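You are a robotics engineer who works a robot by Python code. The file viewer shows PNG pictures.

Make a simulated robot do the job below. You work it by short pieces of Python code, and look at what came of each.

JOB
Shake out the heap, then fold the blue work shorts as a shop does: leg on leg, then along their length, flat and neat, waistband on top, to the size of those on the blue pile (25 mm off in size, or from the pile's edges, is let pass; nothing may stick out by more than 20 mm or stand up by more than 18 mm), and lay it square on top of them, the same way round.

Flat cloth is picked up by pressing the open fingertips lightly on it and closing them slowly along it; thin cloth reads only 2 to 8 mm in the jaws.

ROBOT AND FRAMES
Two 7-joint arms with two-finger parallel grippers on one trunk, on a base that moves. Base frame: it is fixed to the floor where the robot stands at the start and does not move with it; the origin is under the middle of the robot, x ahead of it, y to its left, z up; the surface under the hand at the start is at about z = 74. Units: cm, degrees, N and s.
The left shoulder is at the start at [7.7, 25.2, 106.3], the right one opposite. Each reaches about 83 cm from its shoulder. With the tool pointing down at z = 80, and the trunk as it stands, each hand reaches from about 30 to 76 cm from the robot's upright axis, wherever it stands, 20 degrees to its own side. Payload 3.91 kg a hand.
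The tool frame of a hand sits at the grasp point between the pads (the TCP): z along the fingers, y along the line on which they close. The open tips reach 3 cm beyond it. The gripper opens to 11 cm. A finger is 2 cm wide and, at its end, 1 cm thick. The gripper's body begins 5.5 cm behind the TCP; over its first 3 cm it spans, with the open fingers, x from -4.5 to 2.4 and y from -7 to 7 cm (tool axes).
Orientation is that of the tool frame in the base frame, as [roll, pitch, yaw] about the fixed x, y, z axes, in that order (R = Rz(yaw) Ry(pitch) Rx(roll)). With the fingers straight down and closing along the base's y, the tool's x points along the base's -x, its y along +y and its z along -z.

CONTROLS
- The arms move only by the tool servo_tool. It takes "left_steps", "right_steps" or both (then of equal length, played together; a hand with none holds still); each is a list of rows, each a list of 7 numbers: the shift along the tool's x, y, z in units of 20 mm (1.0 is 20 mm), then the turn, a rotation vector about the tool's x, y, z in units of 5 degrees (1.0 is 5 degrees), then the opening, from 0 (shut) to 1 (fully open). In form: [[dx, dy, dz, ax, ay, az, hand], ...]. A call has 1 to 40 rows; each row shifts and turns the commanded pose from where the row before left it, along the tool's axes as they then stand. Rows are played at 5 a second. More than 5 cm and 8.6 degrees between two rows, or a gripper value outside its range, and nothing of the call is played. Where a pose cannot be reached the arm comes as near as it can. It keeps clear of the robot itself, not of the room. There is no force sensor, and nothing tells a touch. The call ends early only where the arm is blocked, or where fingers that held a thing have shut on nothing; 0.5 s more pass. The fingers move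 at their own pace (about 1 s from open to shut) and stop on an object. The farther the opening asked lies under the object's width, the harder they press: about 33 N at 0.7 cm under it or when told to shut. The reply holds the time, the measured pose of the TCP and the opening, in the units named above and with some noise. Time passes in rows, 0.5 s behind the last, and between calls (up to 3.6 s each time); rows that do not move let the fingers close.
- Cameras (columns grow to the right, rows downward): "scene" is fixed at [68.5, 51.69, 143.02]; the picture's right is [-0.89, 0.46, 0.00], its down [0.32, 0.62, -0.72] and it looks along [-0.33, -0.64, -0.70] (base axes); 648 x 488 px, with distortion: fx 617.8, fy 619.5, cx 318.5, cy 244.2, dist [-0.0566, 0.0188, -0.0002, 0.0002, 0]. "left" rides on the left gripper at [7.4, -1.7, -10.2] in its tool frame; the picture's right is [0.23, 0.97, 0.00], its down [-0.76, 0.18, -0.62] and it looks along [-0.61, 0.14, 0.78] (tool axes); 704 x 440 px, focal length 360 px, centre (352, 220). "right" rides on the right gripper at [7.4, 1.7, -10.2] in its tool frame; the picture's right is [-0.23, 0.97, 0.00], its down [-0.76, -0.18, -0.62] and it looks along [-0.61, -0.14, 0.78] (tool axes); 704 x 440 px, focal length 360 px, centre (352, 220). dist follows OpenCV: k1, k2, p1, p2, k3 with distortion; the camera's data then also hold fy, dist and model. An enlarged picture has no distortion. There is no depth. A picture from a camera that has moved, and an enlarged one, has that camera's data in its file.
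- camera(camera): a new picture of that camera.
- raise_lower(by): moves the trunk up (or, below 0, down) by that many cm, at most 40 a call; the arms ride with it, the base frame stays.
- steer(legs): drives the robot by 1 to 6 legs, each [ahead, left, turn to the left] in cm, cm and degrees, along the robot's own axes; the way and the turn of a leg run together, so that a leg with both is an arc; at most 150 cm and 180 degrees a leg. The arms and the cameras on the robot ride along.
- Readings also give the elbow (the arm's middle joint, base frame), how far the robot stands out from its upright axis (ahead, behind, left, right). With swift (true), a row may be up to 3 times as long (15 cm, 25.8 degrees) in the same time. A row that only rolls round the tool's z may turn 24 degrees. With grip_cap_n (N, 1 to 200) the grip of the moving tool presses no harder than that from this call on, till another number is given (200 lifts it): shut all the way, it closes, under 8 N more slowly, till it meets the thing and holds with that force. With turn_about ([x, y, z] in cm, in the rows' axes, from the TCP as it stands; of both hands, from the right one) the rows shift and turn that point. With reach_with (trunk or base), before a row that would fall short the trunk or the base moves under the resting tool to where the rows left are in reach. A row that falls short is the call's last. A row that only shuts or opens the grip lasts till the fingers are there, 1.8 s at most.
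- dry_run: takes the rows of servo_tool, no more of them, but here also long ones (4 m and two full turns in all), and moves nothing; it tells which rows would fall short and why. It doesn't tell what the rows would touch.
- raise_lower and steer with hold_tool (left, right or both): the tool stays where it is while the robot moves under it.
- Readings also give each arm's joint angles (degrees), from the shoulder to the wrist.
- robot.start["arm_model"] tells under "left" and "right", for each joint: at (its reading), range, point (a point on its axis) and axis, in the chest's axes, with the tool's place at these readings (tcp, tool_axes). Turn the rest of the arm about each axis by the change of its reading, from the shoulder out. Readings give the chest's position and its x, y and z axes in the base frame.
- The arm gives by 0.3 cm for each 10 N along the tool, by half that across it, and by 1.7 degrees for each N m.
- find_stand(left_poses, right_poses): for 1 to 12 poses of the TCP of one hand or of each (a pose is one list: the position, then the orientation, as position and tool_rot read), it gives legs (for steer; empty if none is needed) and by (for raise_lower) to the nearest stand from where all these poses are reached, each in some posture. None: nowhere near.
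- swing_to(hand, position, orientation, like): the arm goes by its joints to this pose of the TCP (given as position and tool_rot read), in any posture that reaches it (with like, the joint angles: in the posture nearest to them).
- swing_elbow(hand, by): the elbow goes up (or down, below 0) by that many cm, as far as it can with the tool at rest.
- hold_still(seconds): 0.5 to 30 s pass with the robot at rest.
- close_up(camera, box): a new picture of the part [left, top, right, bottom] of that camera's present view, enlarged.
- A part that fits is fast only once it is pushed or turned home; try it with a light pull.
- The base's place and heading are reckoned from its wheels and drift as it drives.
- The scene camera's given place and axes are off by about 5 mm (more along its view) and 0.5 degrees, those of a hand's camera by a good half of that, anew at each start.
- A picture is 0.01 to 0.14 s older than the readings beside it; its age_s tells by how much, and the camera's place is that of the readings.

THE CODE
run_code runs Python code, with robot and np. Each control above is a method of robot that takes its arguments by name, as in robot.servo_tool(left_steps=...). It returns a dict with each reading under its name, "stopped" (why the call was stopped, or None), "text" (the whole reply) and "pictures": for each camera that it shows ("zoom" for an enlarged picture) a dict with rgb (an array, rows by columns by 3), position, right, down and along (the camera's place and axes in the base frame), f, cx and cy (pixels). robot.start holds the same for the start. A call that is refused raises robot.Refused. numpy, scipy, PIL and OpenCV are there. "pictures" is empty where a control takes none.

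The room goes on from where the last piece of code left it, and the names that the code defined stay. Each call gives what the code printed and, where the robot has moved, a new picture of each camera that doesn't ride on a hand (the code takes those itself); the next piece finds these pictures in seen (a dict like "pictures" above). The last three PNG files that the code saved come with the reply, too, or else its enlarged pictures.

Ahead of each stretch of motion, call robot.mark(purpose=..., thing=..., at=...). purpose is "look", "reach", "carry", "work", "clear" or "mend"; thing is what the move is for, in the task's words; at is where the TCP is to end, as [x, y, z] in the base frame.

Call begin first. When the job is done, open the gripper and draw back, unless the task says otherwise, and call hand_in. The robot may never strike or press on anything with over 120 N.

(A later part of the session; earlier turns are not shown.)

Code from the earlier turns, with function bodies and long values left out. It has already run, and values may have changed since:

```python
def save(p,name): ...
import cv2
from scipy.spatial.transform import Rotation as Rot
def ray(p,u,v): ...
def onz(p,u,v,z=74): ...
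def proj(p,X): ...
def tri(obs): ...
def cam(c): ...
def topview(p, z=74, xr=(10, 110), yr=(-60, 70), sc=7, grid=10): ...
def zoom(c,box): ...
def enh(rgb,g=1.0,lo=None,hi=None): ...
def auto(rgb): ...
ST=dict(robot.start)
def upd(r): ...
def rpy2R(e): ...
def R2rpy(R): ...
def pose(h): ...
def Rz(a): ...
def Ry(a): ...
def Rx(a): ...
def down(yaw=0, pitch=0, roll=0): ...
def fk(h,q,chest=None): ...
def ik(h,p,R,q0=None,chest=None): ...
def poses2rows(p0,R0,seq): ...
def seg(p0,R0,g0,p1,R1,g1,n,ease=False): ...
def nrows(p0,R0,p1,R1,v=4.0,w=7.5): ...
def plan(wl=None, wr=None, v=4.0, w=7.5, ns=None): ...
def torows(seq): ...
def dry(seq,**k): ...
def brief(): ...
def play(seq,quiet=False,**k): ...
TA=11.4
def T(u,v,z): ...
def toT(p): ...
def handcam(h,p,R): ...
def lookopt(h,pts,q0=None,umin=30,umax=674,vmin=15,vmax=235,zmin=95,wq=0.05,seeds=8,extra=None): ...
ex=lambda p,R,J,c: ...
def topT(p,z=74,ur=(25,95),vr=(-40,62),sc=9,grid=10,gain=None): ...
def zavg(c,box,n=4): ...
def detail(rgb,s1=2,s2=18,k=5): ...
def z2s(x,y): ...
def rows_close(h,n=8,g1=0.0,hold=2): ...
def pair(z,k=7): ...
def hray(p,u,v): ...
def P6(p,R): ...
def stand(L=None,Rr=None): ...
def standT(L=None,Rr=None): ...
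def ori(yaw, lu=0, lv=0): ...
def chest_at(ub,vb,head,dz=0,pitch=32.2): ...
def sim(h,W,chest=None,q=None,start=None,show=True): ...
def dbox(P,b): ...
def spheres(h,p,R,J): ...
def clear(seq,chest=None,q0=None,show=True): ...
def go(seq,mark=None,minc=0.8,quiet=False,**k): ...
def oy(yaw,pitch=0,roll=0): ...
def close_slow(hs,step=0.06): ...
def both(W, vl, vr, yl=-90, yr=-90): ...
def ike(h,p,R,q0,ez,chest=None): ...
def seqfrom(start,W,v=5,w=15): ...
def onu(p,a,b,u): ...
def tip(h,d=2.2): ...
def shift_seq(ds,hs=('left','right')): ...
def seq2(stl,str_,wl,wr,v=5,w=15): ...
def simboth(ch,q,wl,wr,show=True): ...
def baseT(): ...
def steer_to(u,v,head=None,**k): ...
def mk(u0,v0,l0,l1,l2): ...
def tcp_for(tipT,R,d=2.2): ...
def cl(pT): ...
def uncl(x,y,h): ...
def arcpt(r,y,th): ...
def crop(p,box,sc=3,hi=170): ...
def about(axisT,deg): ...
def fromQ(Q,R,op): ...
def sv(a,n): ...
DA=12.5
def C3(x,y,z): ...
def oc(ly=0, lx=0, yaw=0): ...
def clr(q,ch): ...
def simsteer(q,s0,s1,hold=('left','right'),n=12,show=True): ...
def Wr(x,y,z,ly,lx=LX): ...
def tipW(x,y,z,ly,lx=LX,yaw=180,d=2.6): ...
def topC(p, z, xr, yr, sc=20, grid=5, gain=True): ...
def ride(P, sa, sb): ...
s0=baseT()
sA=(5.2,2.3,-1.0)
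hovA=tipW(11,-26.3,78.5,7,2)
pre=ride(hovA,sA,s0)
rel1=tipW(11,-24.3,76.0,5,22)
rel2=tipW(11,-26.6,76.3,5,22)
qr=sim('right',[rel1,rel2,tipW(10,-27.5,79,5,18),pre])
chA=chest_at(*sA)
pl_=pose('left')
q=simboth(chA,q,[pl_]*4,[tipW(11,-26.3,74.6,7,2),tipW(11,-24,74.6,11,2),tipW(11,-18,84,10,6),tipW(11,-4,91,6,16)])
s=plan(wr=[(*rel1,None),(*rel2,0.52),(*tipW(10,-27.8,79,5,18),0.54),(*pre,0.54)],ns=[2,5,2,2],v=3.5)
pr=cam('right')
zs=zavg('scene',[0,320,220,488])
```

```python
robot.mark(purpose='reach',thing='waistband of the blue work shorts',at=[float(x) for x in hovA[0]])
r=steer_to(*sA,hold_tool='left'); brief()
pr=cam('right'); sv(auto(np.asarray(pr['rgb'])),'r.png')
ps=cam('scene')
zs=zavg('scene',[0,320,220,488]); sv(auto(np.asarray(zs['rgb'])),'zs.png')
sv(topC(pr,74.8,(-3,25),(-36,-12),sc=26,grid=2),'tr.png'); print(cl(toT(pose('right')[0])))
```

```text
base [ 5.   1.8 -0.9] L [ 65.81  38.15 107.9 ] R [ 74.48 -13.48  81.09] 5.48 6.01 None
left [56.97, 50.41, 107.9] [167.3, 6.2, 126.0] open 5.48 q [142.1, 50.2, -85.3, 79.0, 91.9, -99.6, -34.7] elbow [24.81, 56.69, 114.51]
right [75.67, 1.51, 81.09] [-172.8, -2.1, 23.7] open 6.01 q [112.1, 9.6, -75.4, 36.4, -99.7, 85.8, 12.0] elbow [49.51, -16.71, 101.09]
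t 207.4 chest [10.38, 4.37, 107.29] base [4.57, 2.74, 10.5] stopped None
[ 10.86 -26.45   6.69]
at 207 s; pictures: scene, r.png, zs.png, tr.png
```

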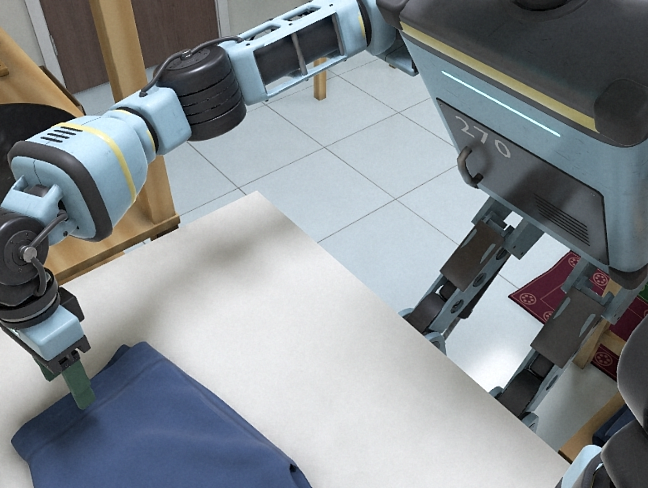

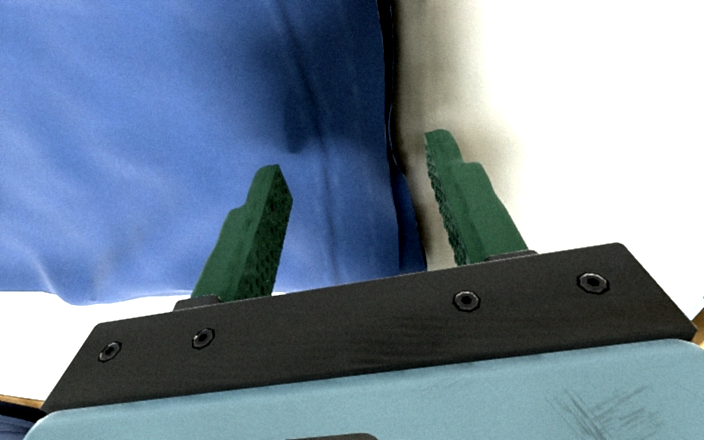

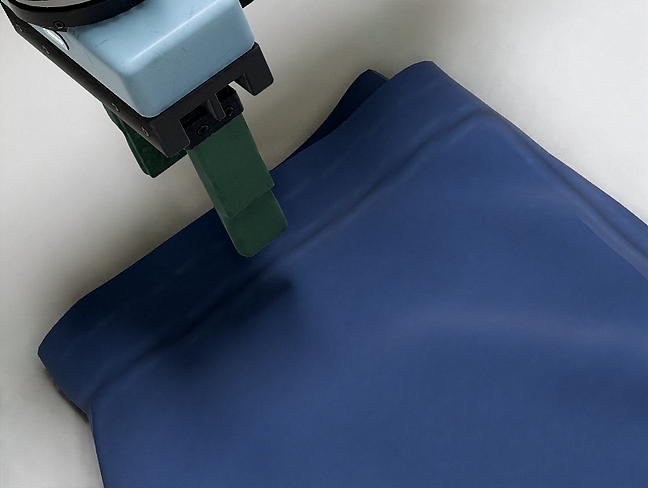

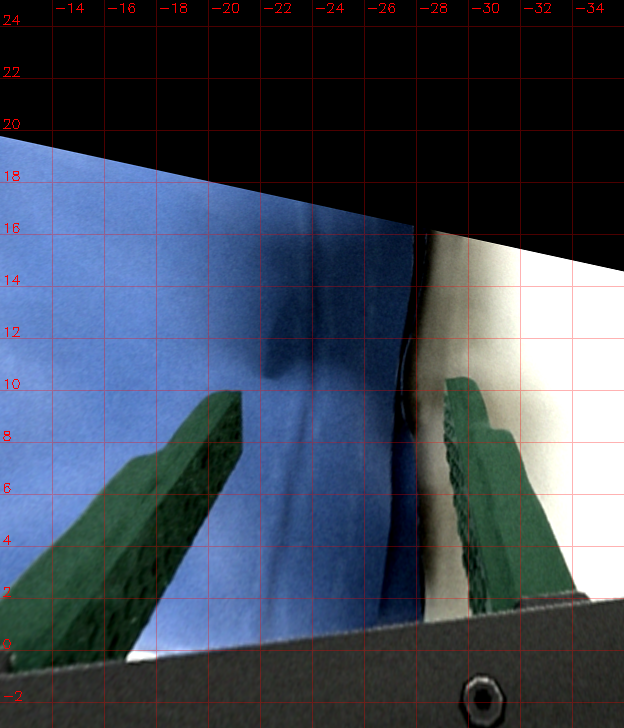

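```python
zr=zavg('right',[330,40,490,280],8); a=np.asarray(zr['rgb']).astype(float); sv(255*np.clip(a/110,0,1)**0.6,'r.png')
zr2=zavg('right',[340,100,460,175],8); a=np.asarray(zr2['rgb']).astype(float); sv(255*np.clip(a/110,0,1)**0.6,'r2.png')
```

```text
at 207 s; pictures: r.png, r2.png
```

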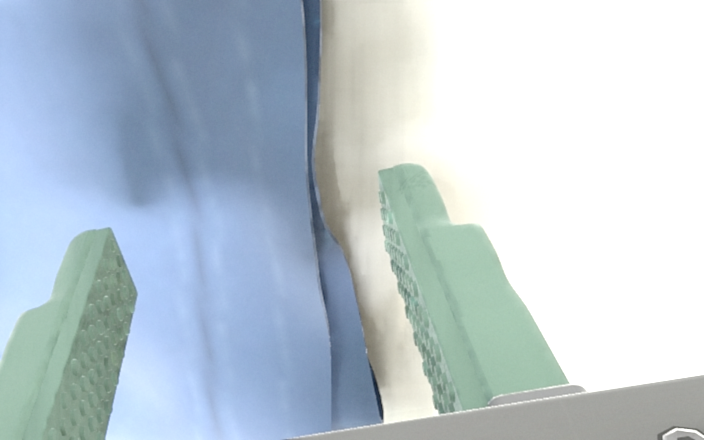

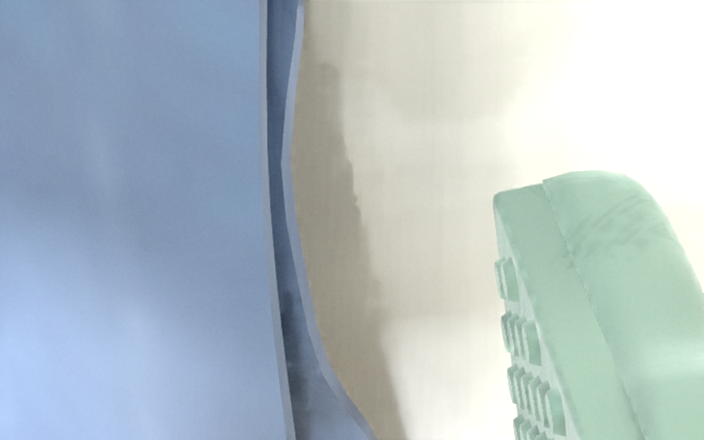

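```python
def inner_at(x,y,zc,op,ly,lx=2,yaw=180):
    # pose with the inner (+dd) finger's inner tip edge at (x,y); zc = TCP height an upright tool would have
    R=oc(ly,lx,yaw); a=Rz(TA+DA)@Rx(ly)@np.array([0,1,0])
    return (C3(x,y,zc-3)-R[:,2]*3-a*op/2,R,op/11.0)
w0=inner_at(11,-23.0,78.2,5.9,5); w1=inner_at(11,-23.0,77.3,5.9,5)
print(cl(toT(w1[0])),w1[0][2])
s=plan(wr=[w0,w1],ns=[2,2],v=3)
ok=go(s,('mend','waistband of the blue work shorts',w1[0]),minc=0.3)
zr=zavg('right',[220,40,500,215]); sv(255*np.clip(np.asarray(zr['rgb'])/160.,0,1)**0.7,'r.png')
```

```text
[ 10.9  -26.2    2.63] 77.02965408848824
rows 4 {'r:shelf': (4.6, 0), 'r:fwall': (4.2, 0)} {'r': [109.0, 7.0, -77.0, 32.0, -102.0, 82.0, 11.0]}
left [56.94, 50.4, 107.94] [167.3, 6.2, 126.0] open 5.48 q [142.1, 50.2, -85.3, 79.0, 91.9, -99.7, -34.7] elbow [24.81, 56.69, 114.51]
right [75.6, 1.78, 77.11] [-174.9, -1.9, 23.7] open 6.01 q [109.5, 6.7, -77.2, 31.6, -101.5, 82.2, 10.4] elbow [49.0, -15.09, 99.5]
t 208.5 chest [10.36, 4.36, 107.3] base [4.58, 2.75, 10.5] stopped None
at 209 s; pictures: scene, r.png
```

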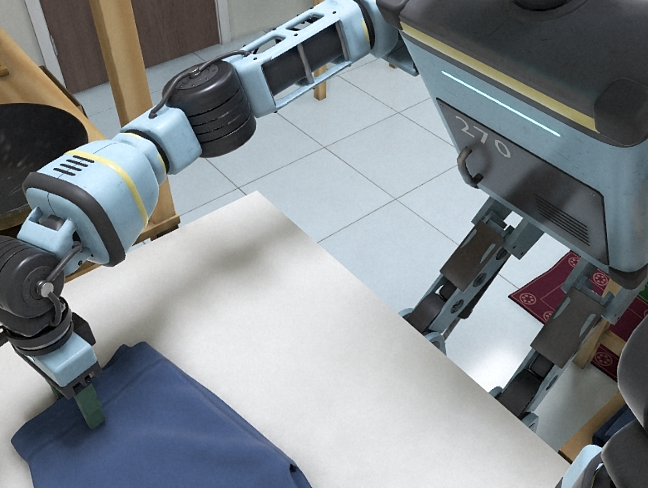

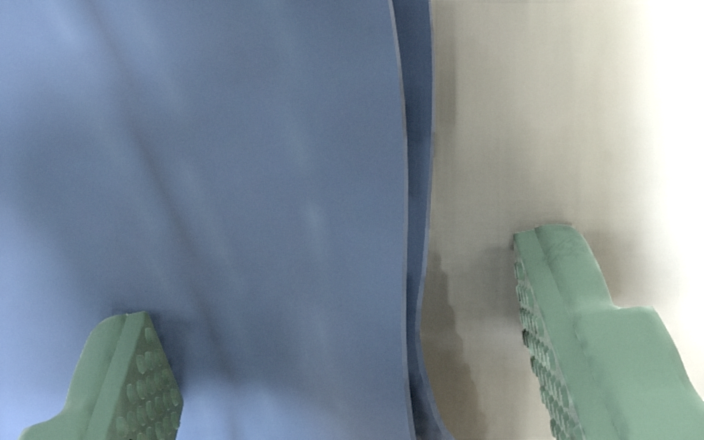

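```python
ws=[inner_at(11,-23.0,77.17,4.2,6),inner_at(11,-23.0,77.17,2.4,8.5)]
s=plan(wr=ws,ns=[4,4])
print(ws[-1][0][2])
ok=go(s,('mend','waistband of the blue work shorts',ws[-1][0]),minc=0.3)
zr=zavg('right',[220,40,500,215]); sv(255*np.clip(np.asarray(zr['rgb'])/160.,0,1)**0.7,'r.png')
zs=zavg('scene',[0,320,220,488]); sv(auto(np.asarray(zs['rgb'])),'zs.png')
```

```text
76.95786885150528
rows 8 {'r:shelf': (5.8, 0), 'r:fwall': (4.2, 0)} {'r': [109.0, 6.0, -76.0, 32.0, -100.0, 82.0, 10.0]}
left [56.94, 50.4, 107.94] [167.3, 6.2, 126.0] open 5.48 q [142.1, 50.2, -85.3, 79.0, 91.9, -99.6, -34.7] elbow [24.8, 56.81, 114.5]
right [74.99, 3.15, 77.08] [-171.7, -2.1, 23.8] open 2.38 q [108.9, 6.6, -75.8, 32.4, -99.9, 81.7, 10.7] elbow [48.9, -15.0, 99.21]
t 210.6 chest [10.36, 4.36, 107.3] base [4.58, 2.75, 10.5] stopped None
at 211 s; pictures: scene, r.png, zs.png
```

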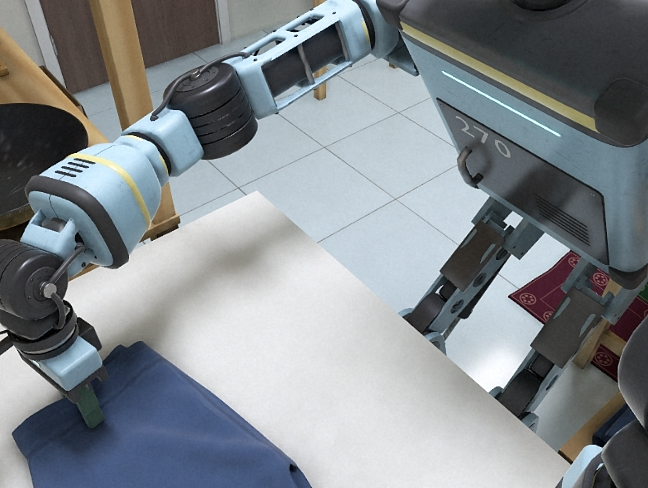

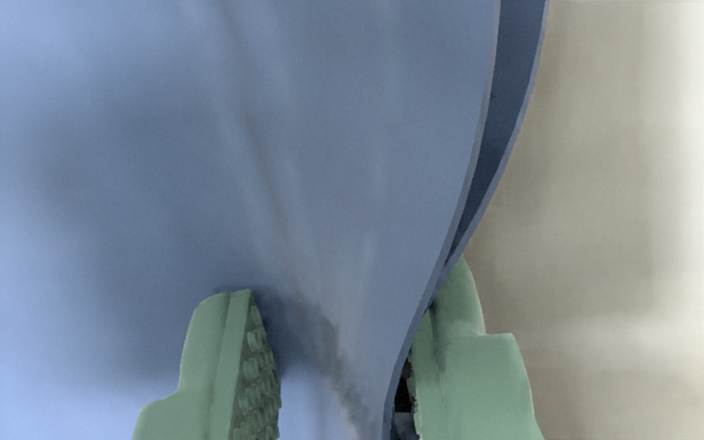

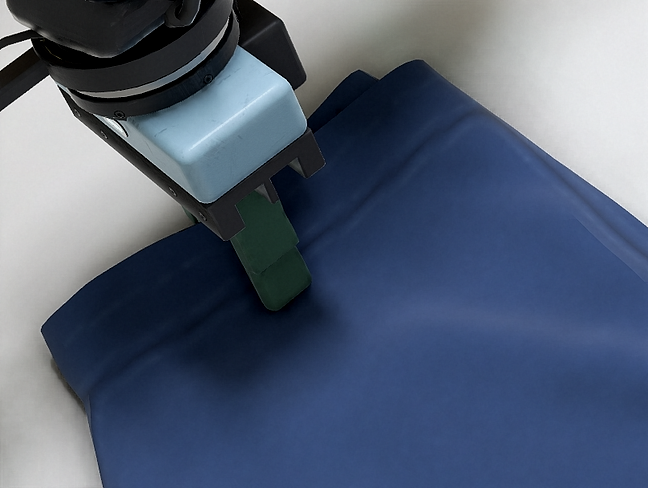

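```python
w=inner_at(11,-23.0,77.17,0.9,10)
s=plan(wr=[(w[0],w[1],0.07),(w[0]+[0,0,0.05],w[1],0.0)],ns=[4,2])
ok=go(s,('mend','waistband of the blue work shorts',w[0]),minc=0.3)
if ST['right_opening']>1.9: close_slow('right')
zr=zavg('right',[220,40,500,215]); sv(255*np.clip(np.asarray(zr['rgb'])/160.,0,1)**0.7,'r.png')
zs=zavg('scene',[0,320,220,488]); sv(auto(np.asarray(zs['rgb'])),'zs.png')
```

```text
rows 6 {'r:shelf': (5.9, 0), 'r:fwall': (4.5, 0)} {'r': [109.0, 6.0, -75.0, 32.0, -99.0, 82.0, 11.0]}
left [56.87, 50.38, 107.97] [167.2, 6.2, 126.0] open 5.48 q [142.1, 50.2, -85.3, 79.0, 91.9, -99.6, -34.7] elbow [24.79, 56.7, 114.5]
right [74.73, 3.8, 77.3] [-170.0, -1.8, 23.4] open 0.79 q [108.9, 5.7, -75.0, 31.0, -98.9, 81.9, 10.1] elbow [48.91, -14.49, 99.28]
t 211.9 chest [10.29, 4.33, 107.29] base [4.58, 2.75, 10.5] stopped None
at 212 s; pictures: scene, r.png, zs.png
```

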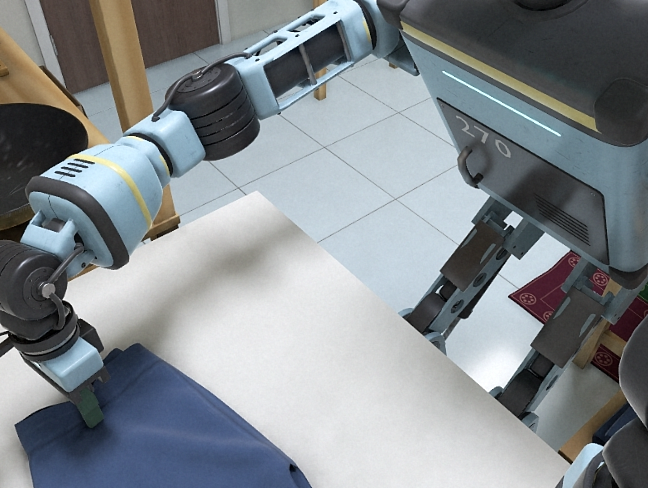

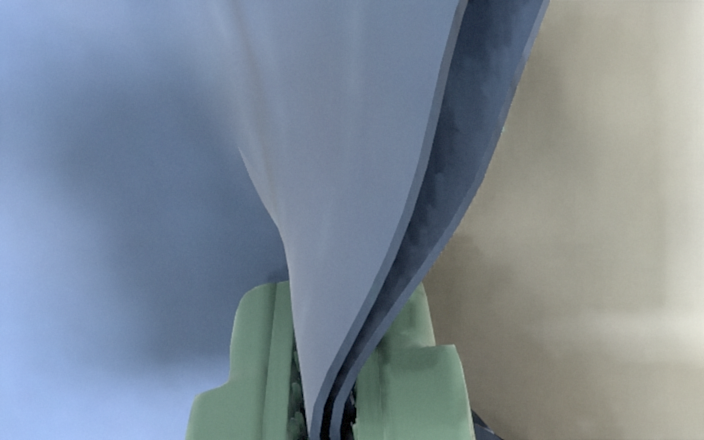

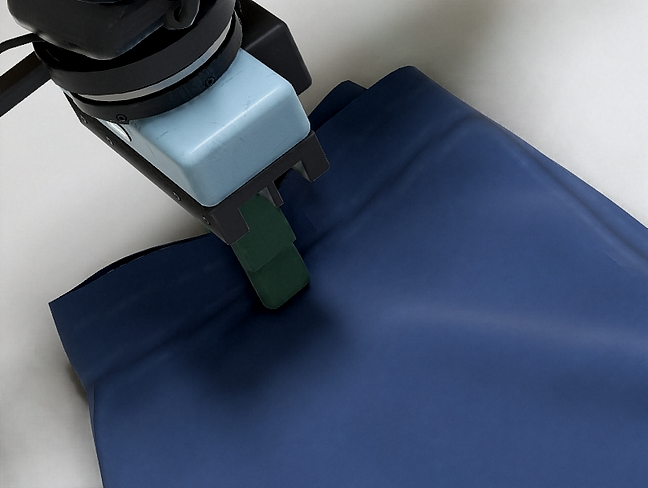

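```python
def tip3(x,y,z,ly,lx): return tipW(x,y,z,ly,lx,180,3.0)
w=[tip3(11,-22.0,78.5,12,2),tip3(11,-18.5,84,14,3)]
s=plan(wr=[(*a,None) for a in w],ns=[2,3],v=2.5)
ok=go(s,('work','blue work shorts',w[-1][0]),minc=0.3)
zr=cam('right'); sv(255*np.clip(np.asarray(zr['rgb'])/180.,0,1)**0.7,'r.png')
zs=zavg('scene',[0,300,330,488]); sv(auto(np.asarray(zs['rgb'])),'zs.png')
sv(auto(np.asarray(cam('left')['rgb'])),'l.png')
```

```text
rows 5 {'r:shelf': (5.0, 2), 'r:fwall': (4.6, 0)} {'r': [115.0, 7.0, -72.0, 43.0, -96.0, 89.0, 20.0]}
left [56.95, 50.4, 107.94] [167.3, 6.2, 126.0] open 5.48 q [142.1, 50.2, -85.3, 79.0, 91.9, -99.7, -34.7] elbow [24.79, 56.7, 114.5]
right [72.68, 8.18, 86.52] [-166.2, -2.9, 23.1] open 0.66 q [114.7, 7.6, -72.1, 43.1, -95.6, 88.2, 20.9] elbow [49.59, -15.6, 102.69]
t 213.4 chest [10.39, 4.37, 107.29] base [4.58, 2.75, 10.5] stopped None
at 214 s; pictures: scene, r.png, zs.png, l.png
```

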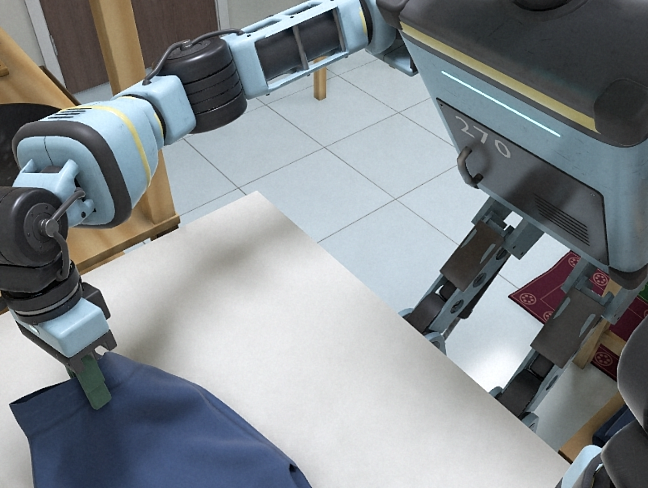

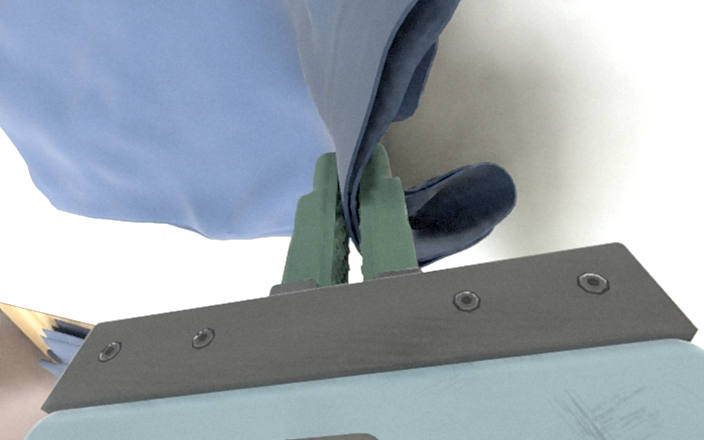

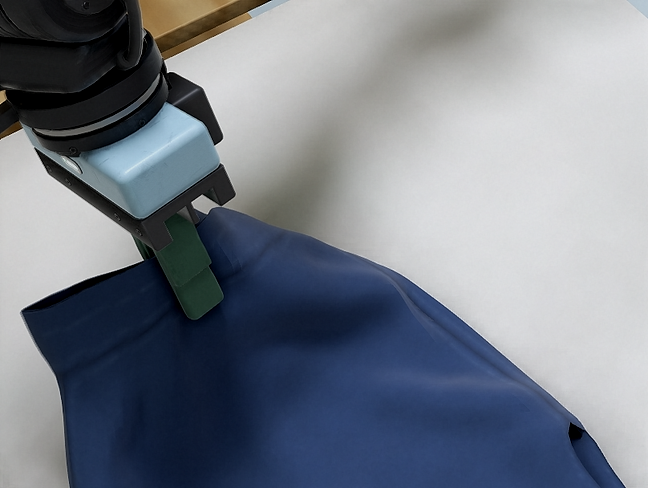

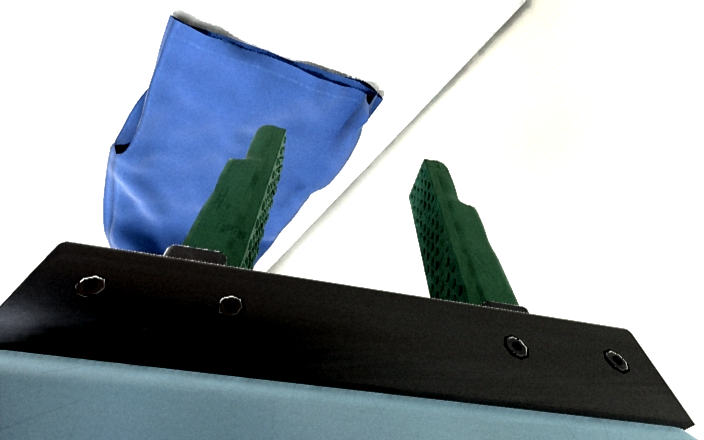

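```python
zr=zavg('right',[280,0,560,280],6); sv(255*np.clip(np.asarray(zr['rgb'])/130.,0,1)**0.65,'r.png')
zr=zavg('right',[310,0,490,160],6); sv(255*np.clip(np.asarray(zr['rgb'])/130.,0,1)**0.65,'r2.png')
```

```text
at 214 s; pictures: r.png, r2.png
```

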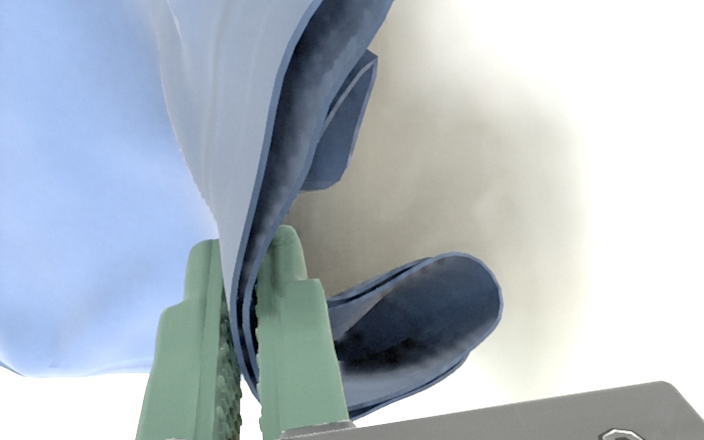

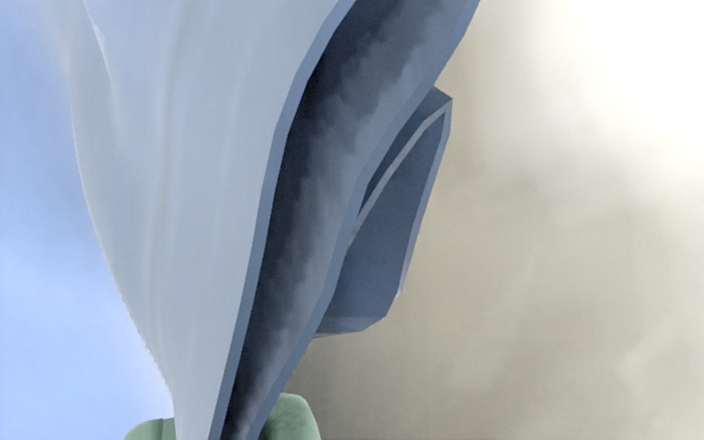

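```python
w=[tip3(11,-11.5,89,11,7),tip3(11,-3,91,4,12)]
s=plan(wr=[(*a,None) for a in w],v=2.5)
ok=go(s,('work','blue work shorts',w[-1][0]),minc=0.3)
zr=cam('right'); sv(255*np.clip(np.asarray(zr['rgb'])/180.,0,1)**0.7,'r.png')
sv(auto(np.asarray(cam('left')['rgb'])),'l.png')
qn={h:np.array(ST[h+'_joint angles']) for h in('left','right')}
sB=(14,-1,37)
q1=simsteer(qn,baseT(),sB)
print(ST['stands out'])
```

```text
rows 8 {'r:shelf': (5.4, 0)} {'r': [123.0, -9.0, -77.0, 46.0, -103.0, 88.0, 41.0]}
left [56.95, 50.39, 107.94] [167.3, 6.2, 126.0] open 5.48 q [142.1, 50.2, -85.3, 79.0, 91.9, -99.7, -34.7] elbow [24.79, 56.7, 114.5]
right [65.79, 22.46, 93.91] [-175.5, -12.3, 22.9] open 0.66 q [123.2, -8.0, -77.0, 47.4, -103.0, 88.0, 41.6] elbow [47.28, -6.79, 107.51]
t 216.4 chest [10.39, 4.36, 107.29] base [4.58, 2.75, 10.5] stopped None
steer err 0.0 {'l:lwall': (3.5, 1), 'r:shelf': (6.7, 9)}
   left [ 66.  38. 108.] [140.  -1. -83.  44.  95. -94. -55.] elb [ 32.  40. 117.]
   right [69.  9. 94.] [116.  54. -71. 118. -99.  99.  86.] elb [ 68. -23. 105.]
[72.0, 31.0, 56.0, 31.0]
at 217 s; pictures: scene, r.png, l.png
```

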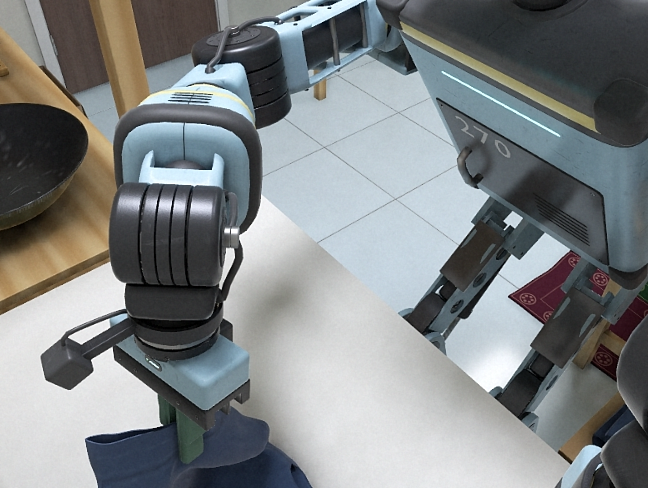

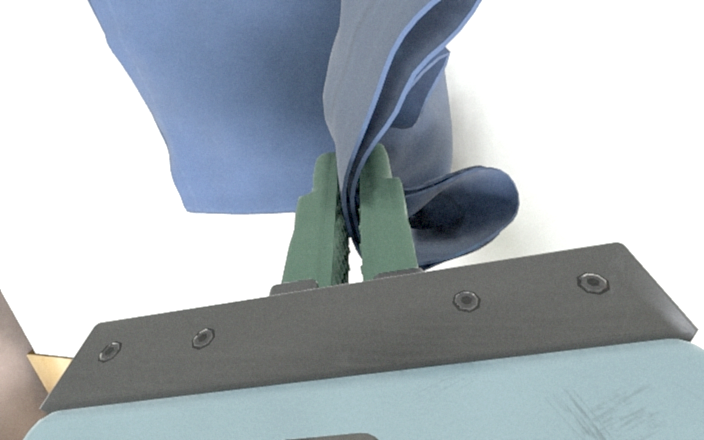

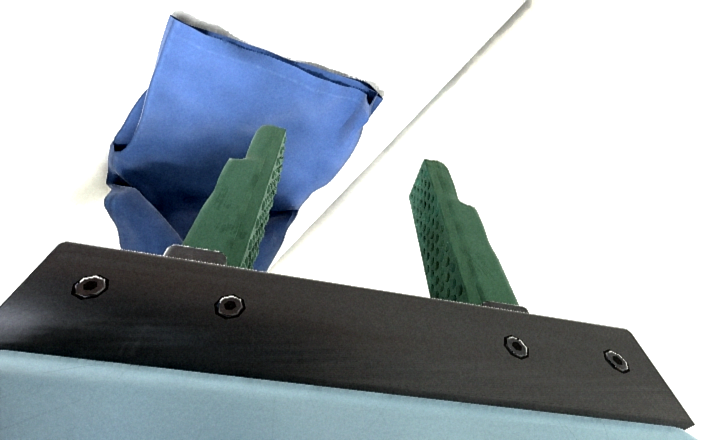

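```python
pl_=pose('left')
for sB in [(13,-1,36.5),(13,-2,35),(13,-1,33)]:
    print(sB); q1=simsteer(qn,baseT(),sB,show=False); ch=chest_at(*sB)
    qr=sim('right',[tip3(11,10,86,-8,12),tip3(11,19.5,76.5,-20,12)],ch,q1['right'],pose('right'))
    qr=sim('right',[tip3(22,-1,76,5,10)],ch,qr,tip3(11,19.5,76.5,-20,12))
    ql=sim('left',[tipW(5,-1,75,5,12,0)],ch,q1['left'],pl_)
    print(clr({'left':ql,'right':qr},ch)['arms'])
```

```text
(13, -1, 36.5)
r [66. 22. 89.] q [ 117.   24.  -82.   92. -107.  104.   88.] err 0.0 elb [ 66.  -6. 104.] wr [ 62.  24. 107.]
r [64. 32. 79.] q [ 112.   -3.  -91.   53. -113.  101.   78.] err 0.0 elb [ 57.   7. 101.] wr [59. 38. 97.]
r [79. 13. 79.] q [ 106.   44.  -81.   85. -108.   78.   66.] err 0.0 elb [ 67. -18. 100.] wr [77. 11. 98.]
l [63. 10. 78.] q [106. -21. -90.  64.  60. -86.  61.] err 1.1 elb [36. 29. 98.] wr [58.  8. 96.]
3.510107685008677
(13, -2, 35)
r [66. 22. 89.] q [ 118.   20.  -82.   87. -107.  104.   86.] err 0.0 elb [ 65.  -6. 104.] wr [ 62.  24. 107.]
r [64. 32. 79.] q [ 112.   -9.  -92.   44. -113.   99.   74.] err 0.0 elb [ 55.   7. 101.] wr [59. 38. 97.]
r [79. 13. 79.] q [ 107.   39.  -81.   81. -108.   79.   65.] err 0.0 elb [ 66. -18.  99.] wr [77. 11. 98.]
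l [63. 10. 78.] q [ 114.  -21. -101.   63.   74.  -79.   64.] err 0.0 elb [ 37.  28. 102.] wr [59.  7. 96.]
2.1948026627430437
(13, -1, 33)
r [66. 22. 89.] q [ 118.   19.  -82.   87. -107.  104.   86.] err 0.0 elb [ 65.  -7. 104.] wr [ 62.  24. 107.]
r [64. 32. 79.] q [ 112.  -11.  -92.   44. -113.   99.   73.] err 0.0 elb [ 55.   7. 101.] wr [59. 38. 97.]
r [79. 13. 79.] q [ 107.   38.  -81.   80. -108.   79.   64.] err 0.0 elb [ 66. -18.  99.] wr [77. 11. 98.]
l [63. 10. 78.] q [ 114.  -20. -100.   65.   73.  -79.   67.] err 0.0 elb [ 38.  29. 102.] wr [59.  7. 96.]
2.0102078948663653
at 217 s; pictures: none, as the robot has not moved
```

```python
sB=(13,-1,33)
robot.mark(purpose='work',thing='blue work shorts',at=[float(x) for x in pose('right')[0]])
r=steer_to(*sB,hold_tool='both'); print(r['text'][:300]); brief()
zr=cam('right'); sv(255*np.clip(np.asarray(zr['rgb'])/180.,0,1)**0.7,'r.png')
pl=cam('left'); sv(auto(np.asarray(pl['rgb'])),'l.png'); sv(topC(pl,74.7,(-5,35),(-10,26),sc=18),'tl.png')
```

```text
base [13.  -0.6 34.7] L [ 64.53  39.81 107.9 ] R [68.5  10.8  93.94] 5.48 0.66 None
clock: 222.4
left_position: [55.39, 51.78, 107.9]
left_tool_rot: [167.4, 6.3, 127.8]
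left_opening: 5.48
left_joint angles: [139.7, 5.5, -83.0, 50.1, 95.2, -93.9, -51.4]
left_elbow: [21.7, 48.2, 116.58]
right_position: [65.01, 24.13, 93.94]
right_tool_rot: [-175.8, -12.3, 24.9]
right_opening: 0.66
ri
left [55.39, 51.78, 107.9] [167.4, 6.3, 127.8] open 5.48 q [139.7, 5.5, -83.0, 50.1, 95.2, -93.9, -51.4] elbow [21.7, 48.2, 116.58]
right [65.01, 24.13, 93.94] [-175.8, -12.3, 24.9] open 0.66 q [116.2, 47.5, -71.3, 112.4, -100.5, 99.3, 82.8] elbow [69.61, -7.7, 104.6]
t 222.4 chest [16.93, 6.47, 107.31] base [12.87, 1.96, 46.1] stopped None
at 223 s; pictures: scene, r.png, l.png, tl.png
```

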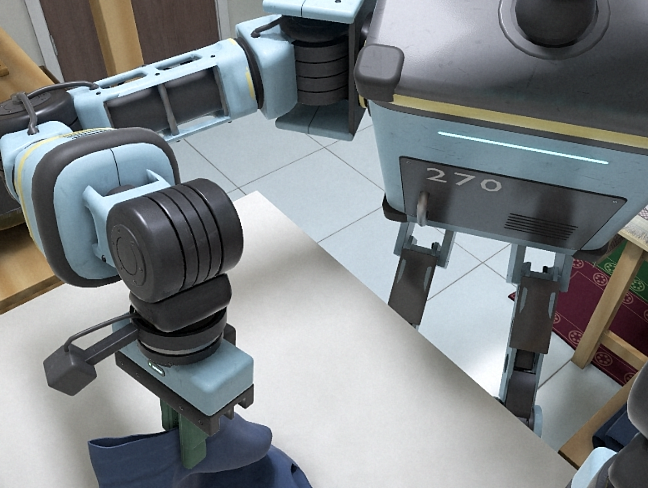

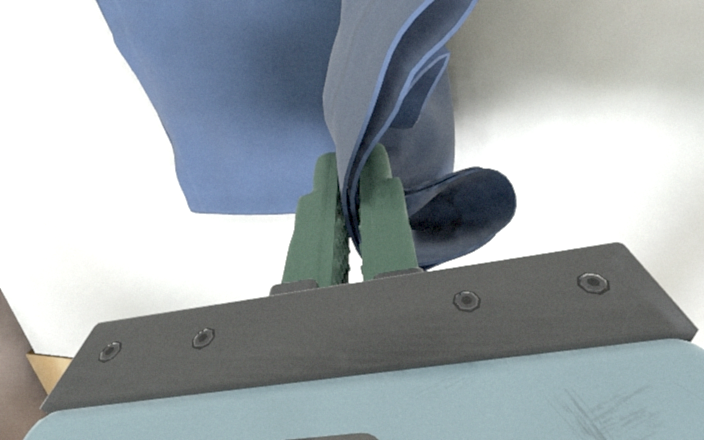

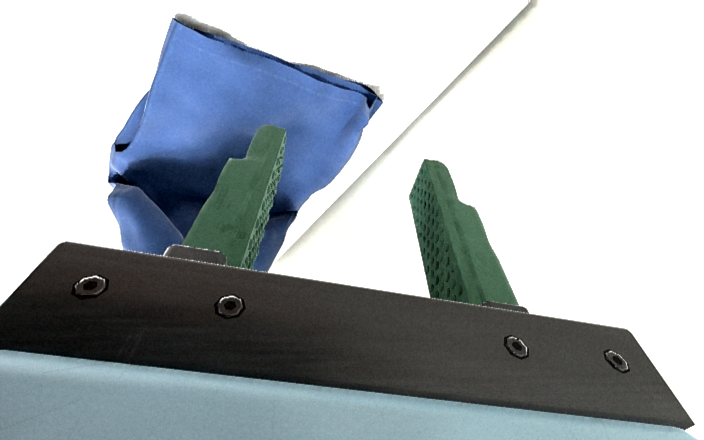

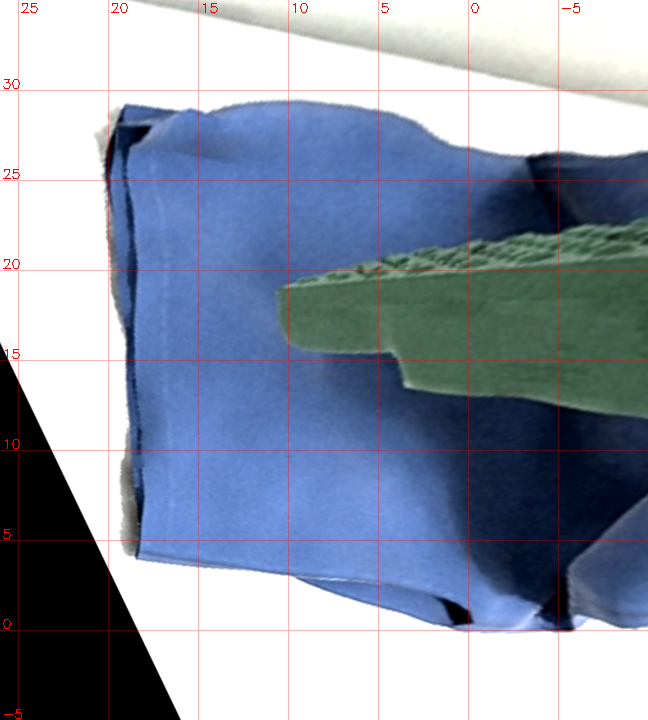

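```python
bl=handcam('left',np.array([56.95,50.39,107.94]),rpy2R([167.3,6.2,126.0]))
br=handcam('right',np.array([65.79,22.46,93.91]),rpy2R([-175.5,-12.3,22.9]))
al=handcam('left',*pose('left')); ar=handcam('right',*pose('right'))
A=[];B=[]
for c0,c1,pa,pb in [(bl,al,(172,15),(176,15)),(bl,al,(382,96),(382,99)),(bl,al,(116,148),(117,148)),(br,ar,(187,211),(191,212)),(br,ar,(28,353),(27,353))]:
    a=toT(onz(c0,*pa,74.5)); b=toT(onz(c1,*pb,74.5)); print(a.round(1),b.round(1),(b-a).round(2)); A.append(a); B.append(b)
def faredge(p,z=74,ur=(84,94),vr=(-10,55),sc=10):
    im=topT(p,z,ur,vr,sc,grid=0).astype(float).mean(2); out=[]
    for j in range(0,im.shape[1],10):
        col=cv2.GaussianBlur(im[:,max(0,j-4):j+5].mean(1).reshape(-1,1),(1,5),0).ravel()
        if col.min()<90: continue
        g=np.diff(col); i=int(np.argmax(g)); out.append((vr[1]-j/sc,ur[1]-(i+0.5)/sc,g[i]))
    return np.array(out)
e=faredge(pl); e=e[e[:,2]>2.5]; print(e[::4].round(2)); k=np.polyfit(e[:,0],e[:,1],1); print('slope deg',np.degrees(k[0]),'u at v=25',np.polyval(k,25))
```

```text
[58.8 27.5 74.5] [58.2 29.1 74.5] [-0.65  1.62  0.  ]
[83.2 33.1 74.5] [82.3 35.  74.5] [-0.85  1.84  0.  ]
[58.9  8.6 74.5] [58.6 10.  74.5] [-0.26  1.43  0.  ]
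[58.3 28.5 74.5] [57.2 29.4 74.5] [-1.1   0.86  0.  ]
[34.2 58.3 74.5] [32.5 58.6 74.5] [-1.74  0.26  0.  ]
[[51.   88.55 24.3 ]
 [47.   88.55 22.73]
 [43.   88.65 24.42]
 [39.   88.75 23.66]
 [35.   88.75 22.91]
 [31.   88.85 20.64]
 [27.   88.85 20.02]
 [23.   88.85 19.9 ]
 [19.   88.95 18.73]
 [15.   88.95 15.9 ]]
slope deg -0.6689418616966392 u at v=25 88.87177481124844
at 223 s; pictures: none, as the robot has not moved
```

```python
RAW=dict(ST)
DR={'R':np.eye(3),'t':np.zeros(3),'a':0.0}
def R2rpy(R): return [round(float(x),2) for x in Rot.from_matrix(R).as_euler('xyz',degrees=True)]
def redo():
    R,t=DR['R'],DR['t']
    for k,v in RAW.items():
        if k.endswith('_position') or k.endswith('_elbow') or k=='chest position': ST[k]=[round(float(x),2) for x in R@np.array(v)+t]
        elif k.endswith('_tool_rot'): ST[k]=R2rpy(R@rpy2R(v))
        elif k=='chest axes': ST[k]=(np.array(v)@R.T).tolist()
        elif k=='robot x, y, heading':
            p=R@np.array([v[0],v[1],0])+t; ST[k]=[round(float(p[0]),2),round(float(p[1]),2),round(v[2]+DR['a'],2)]
        else: ST[k]=v
def upd(r):
    for k,v in r.items():
        if k!='pictures': RAW[k]=v
    redo(); return r
def fixpic(p,c):
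    if c=='scene': return p
    p=dict(p); R,t=DR['R'],DR['t']; p['position']=R@np.array(p['position'])+t
    for k in('right','down','along'): p[k]=R@np.array(p[k])
    return p
def cam(c): return fixpic(robot.camera(camera=c)['pictures'][c],c)
def zoom(c,box): return fixpic(robot.close_up(camera=c,box=box)['pictures']['zoom'],c)
def drift(atT,shiftT,deg):
    # things at table point atT are now seen shifted by shiftT and turned by deg: undo it
    R=Rz(-deg); a=T(atT[0],atT[1],0); b=T(atT[0]+shiftT[0],atT[1]+shiftT[1],0); t=a-R@b
    DR['R']=R@DR['R']; DR['t']=R@DR['t']+t; DR['a']-=deg; redo()
drift((60,20),(-0.65,1.25),1.25)
brief(); print(baseT(), cl(toT(tip('right',3))))
pl=cam('left'); sv(topC(pl,74.7,(-5,35),(-10,26),sc=18),'tl.png')
pr=cam('right'); sv(topC(pr,74.7,(-5,35),(-12,26),sc=18),'tr.png')
zs=zavg('scene',[60,360,340,488]); sv(auto(np.asarray(zs['rgb'])),'zs.png')
```

```text
left [56.69, 50.65, 107.9] [167.4, 6.3, 126.55] open 5.48 q [139.7, 5.5, -83.0, 50.1, 95.2, -93.9, -51.4] elbow [22.93, 47.8, 116.58]
right [65.71, 22.79, 93.94] [-175.8, -12.3, 23.65] open 0.66 q [116.2, 47.5, -71.3, 112.4, -100.5, 99.3, 82.8] elbow [69.61, -9.13, 104.6]
t 222.4 chest [17.25, 6.19, 107.31] base [13.1, 1.77, 44.85] stopped None
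(np.float64(13.19140588001561), np.float64(-0.854231179886105), 33.45) [11.01 -2.75 16.62]
at 223 s; pictures: tl.png, tr.png, zs.png
```

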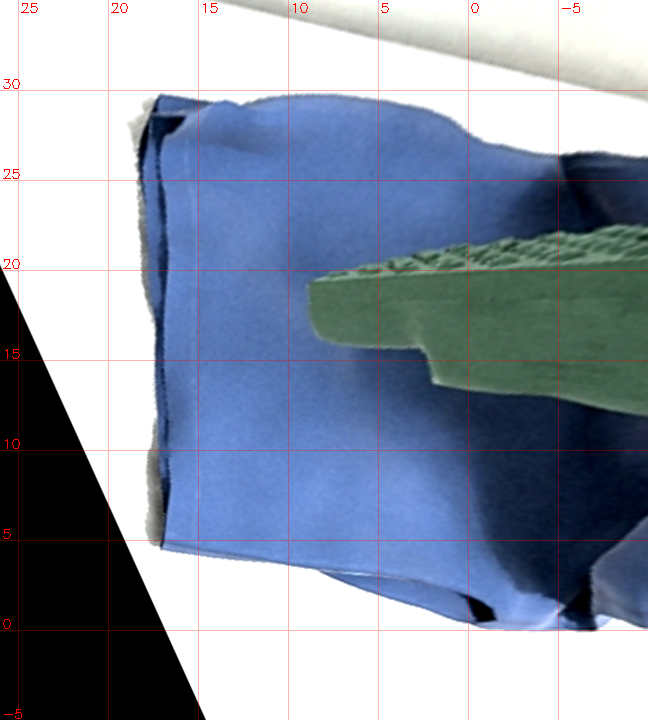

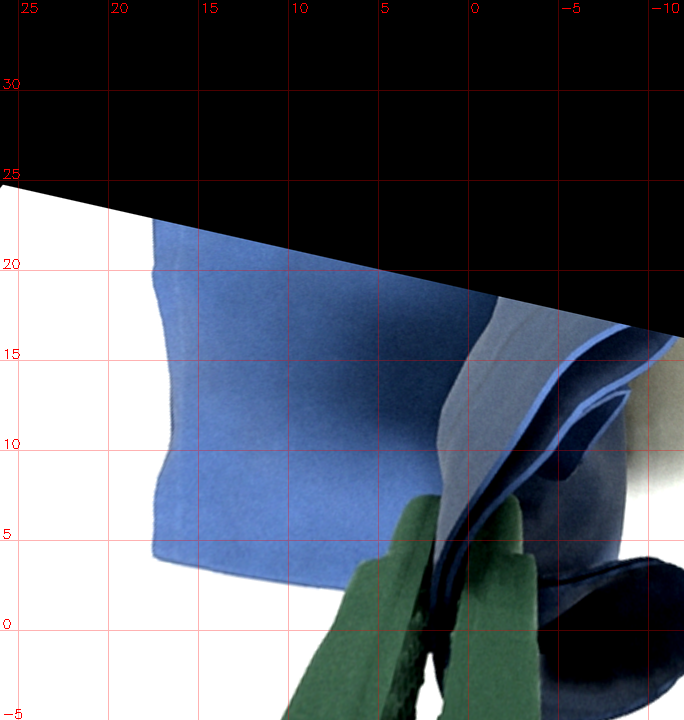

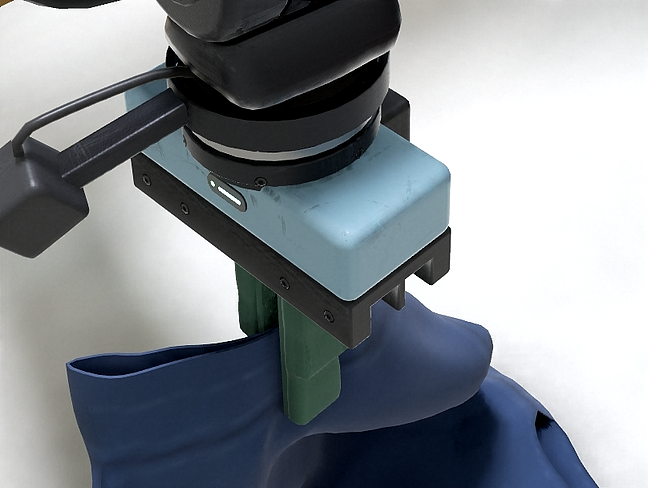

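```python
w=[tip3(11,5,91.3,-6,12),tip3(11,12.5,86,-16,11)]
s=plan(wr=[(*a,None) for a in w],v=2.2)
ok=go(s,('work','blue work shorts',w[-1][0]),minc=0.8)
pr=cam('right'); sv(255*np.clip(np.asarray(pr['rgb'])/180.,0,1)**0.7,'r.png')
pl=cam('left'); sv(auto(np.asarray(pl['rgb'])),'l.png')
```

```text
rows 9 {'arms': (0.4, 8)} {'r': [119.0, 10.0, -85.0, 76.0, -107.0, 109.0, 83.0]}
NOT RUN ['arms'] every row is in reach
at 223 s; pictures: scene, r.png, l.png
```

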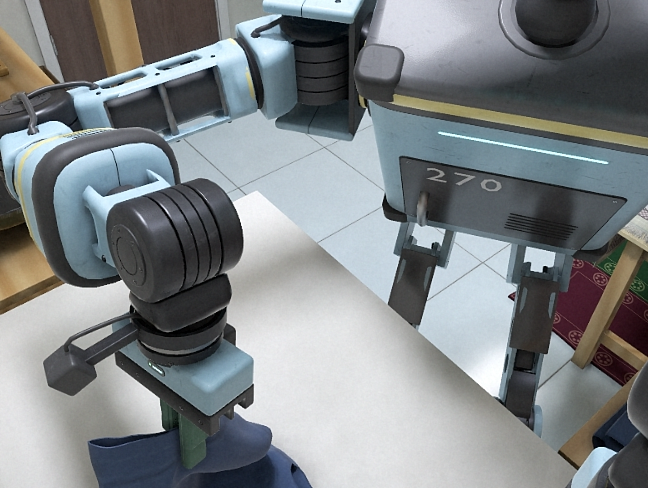

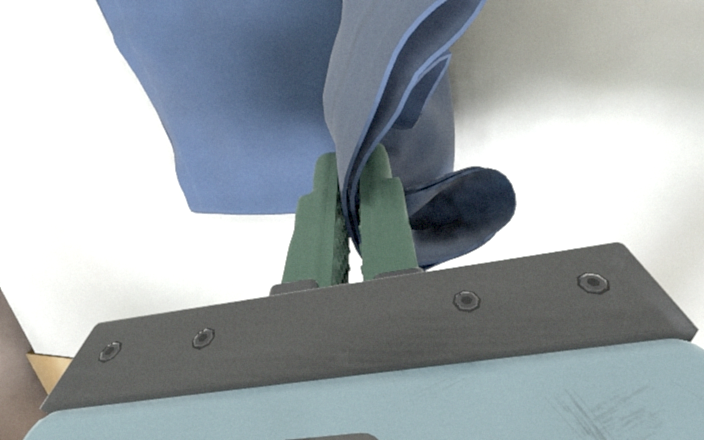

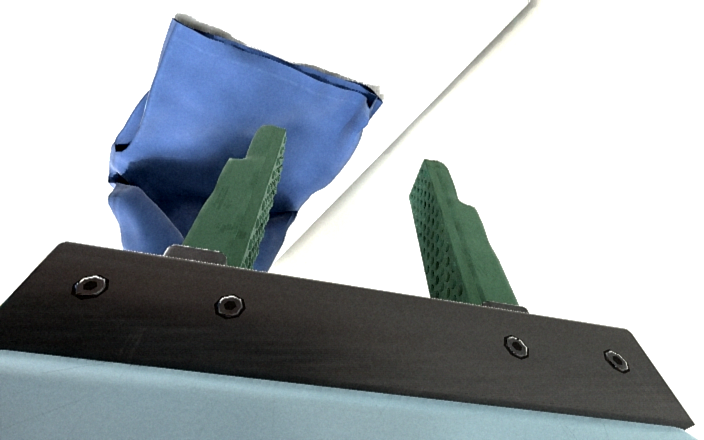

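```python
def spheres(h,p,R,J):
    s=1 if h=='left' else -1
    S=[(J[1]+(J[3]-J[1])*t,5.5) for t in (0.3,0.6)]+[(J[3],6.5)]+[(J[3]+(J[5]-J[3])*t,r) for t,r in((0.25,5),(0.5,7),(0.7,7))]+[(J[5],6)]
    S+=[(p+R@np.array([x,y,z]),1.2) for x in(-3.3,1.2) for y in (-5.8,0,5.8) for z in(-6.7,-10)]+[(p+R@np.array([8,-1.7*s,-11]),2.8),(p+R@np.array([0,0,-13]),4.5)]
    if FING: S+=[(p+R@np.array([0,y,z]),1.0) for y in(-3.5,3.5) for z in(-2,2)]
    return np.array([a for a,b in S]),np.array([b for a,b in S])
FING=True
pk=(T(54,44,111),ori(-50,8,3))
w=[tip3(11,5,91.3,-6,12),tip3(11,12.5,86,-16,11)]
s=plan(wl=[(T(58,43,110),ori(-56,10,2),None),(*pk,None)],wr=[(*a,None) for a in w],v=2.2)
ok=go(s,('work','blue work shorts',w[-1][0]),minc=1.5)
pr=cam('right'); sv(255*np.clip(np.asarray(pr['rgb'])/180.,0,1)**0.7,'r.png')
pl=cam('left'); sv(auto(np.asarray(pl['rgb'])),'l.png')
```

```text
rows 10 {'l:lwall': (3.7, 9)} {'l': [144.0, 25.0, -83.0, 74.0, 100.0, -104.0, -31.0], 'r': [119.0, 10.0, -85.0, 76.0, -107.0, 109.0, 83.0]}
left [44.18, 53.77, 111.01] [171.9, 2.7, 141.55] open 5.48 q [143.3, 24.7, -81.6, 74.4, 98.9, -104.8, -31.2] elbow [13.36, 53.81, 117.99]
right [59.14, 37.64, 88.77] [163.8, -10.7, 26.95] open 0.66 q [125.1, 10.0, -93.4, 75.9, -98.9, 102.9, 84.1] elbow [61.86, 11.04, 107.7]
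t 225.2 chest [17.26, 6.18, 107.3] base [13.1, 1.77, 44.85] stopped None
at 226 s; pictures: scene, r.png, l.png
```

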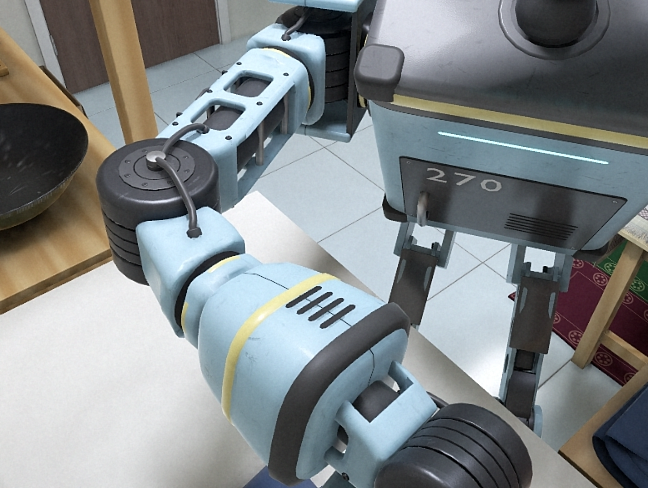

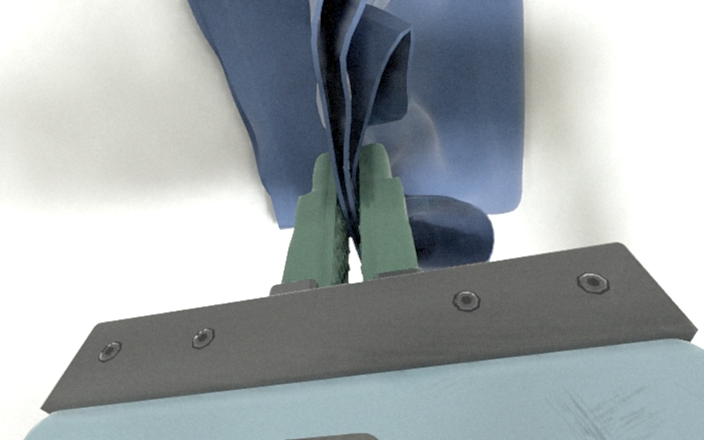

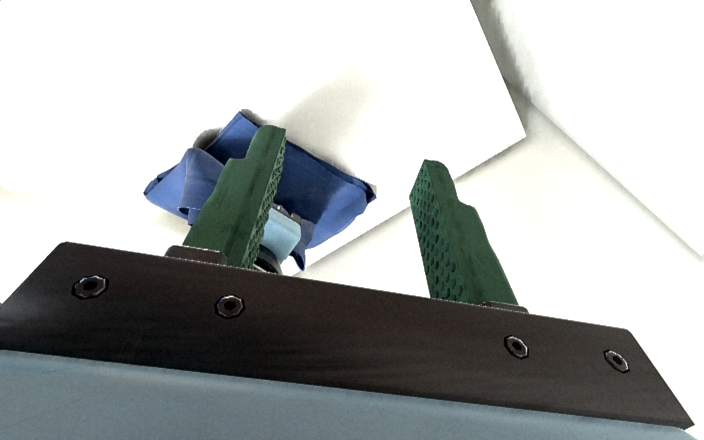

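```python
zl=zavg('left',[130,90,390,270],6); sv(auto(np.asarray(zl['rgb'])),'l.png')
zr=zavg('right',[270,0,560,280],6); sv(255*np.clip(np.asarray(zr['rgb'])/150.,0,1)**0.7,'r.png')
sv(topC(pr,75,(-5,30),(-12,26),sc=18),'tr.png')
```

```text
at 226 s; pictures: l.png, r.png, tr.png
```

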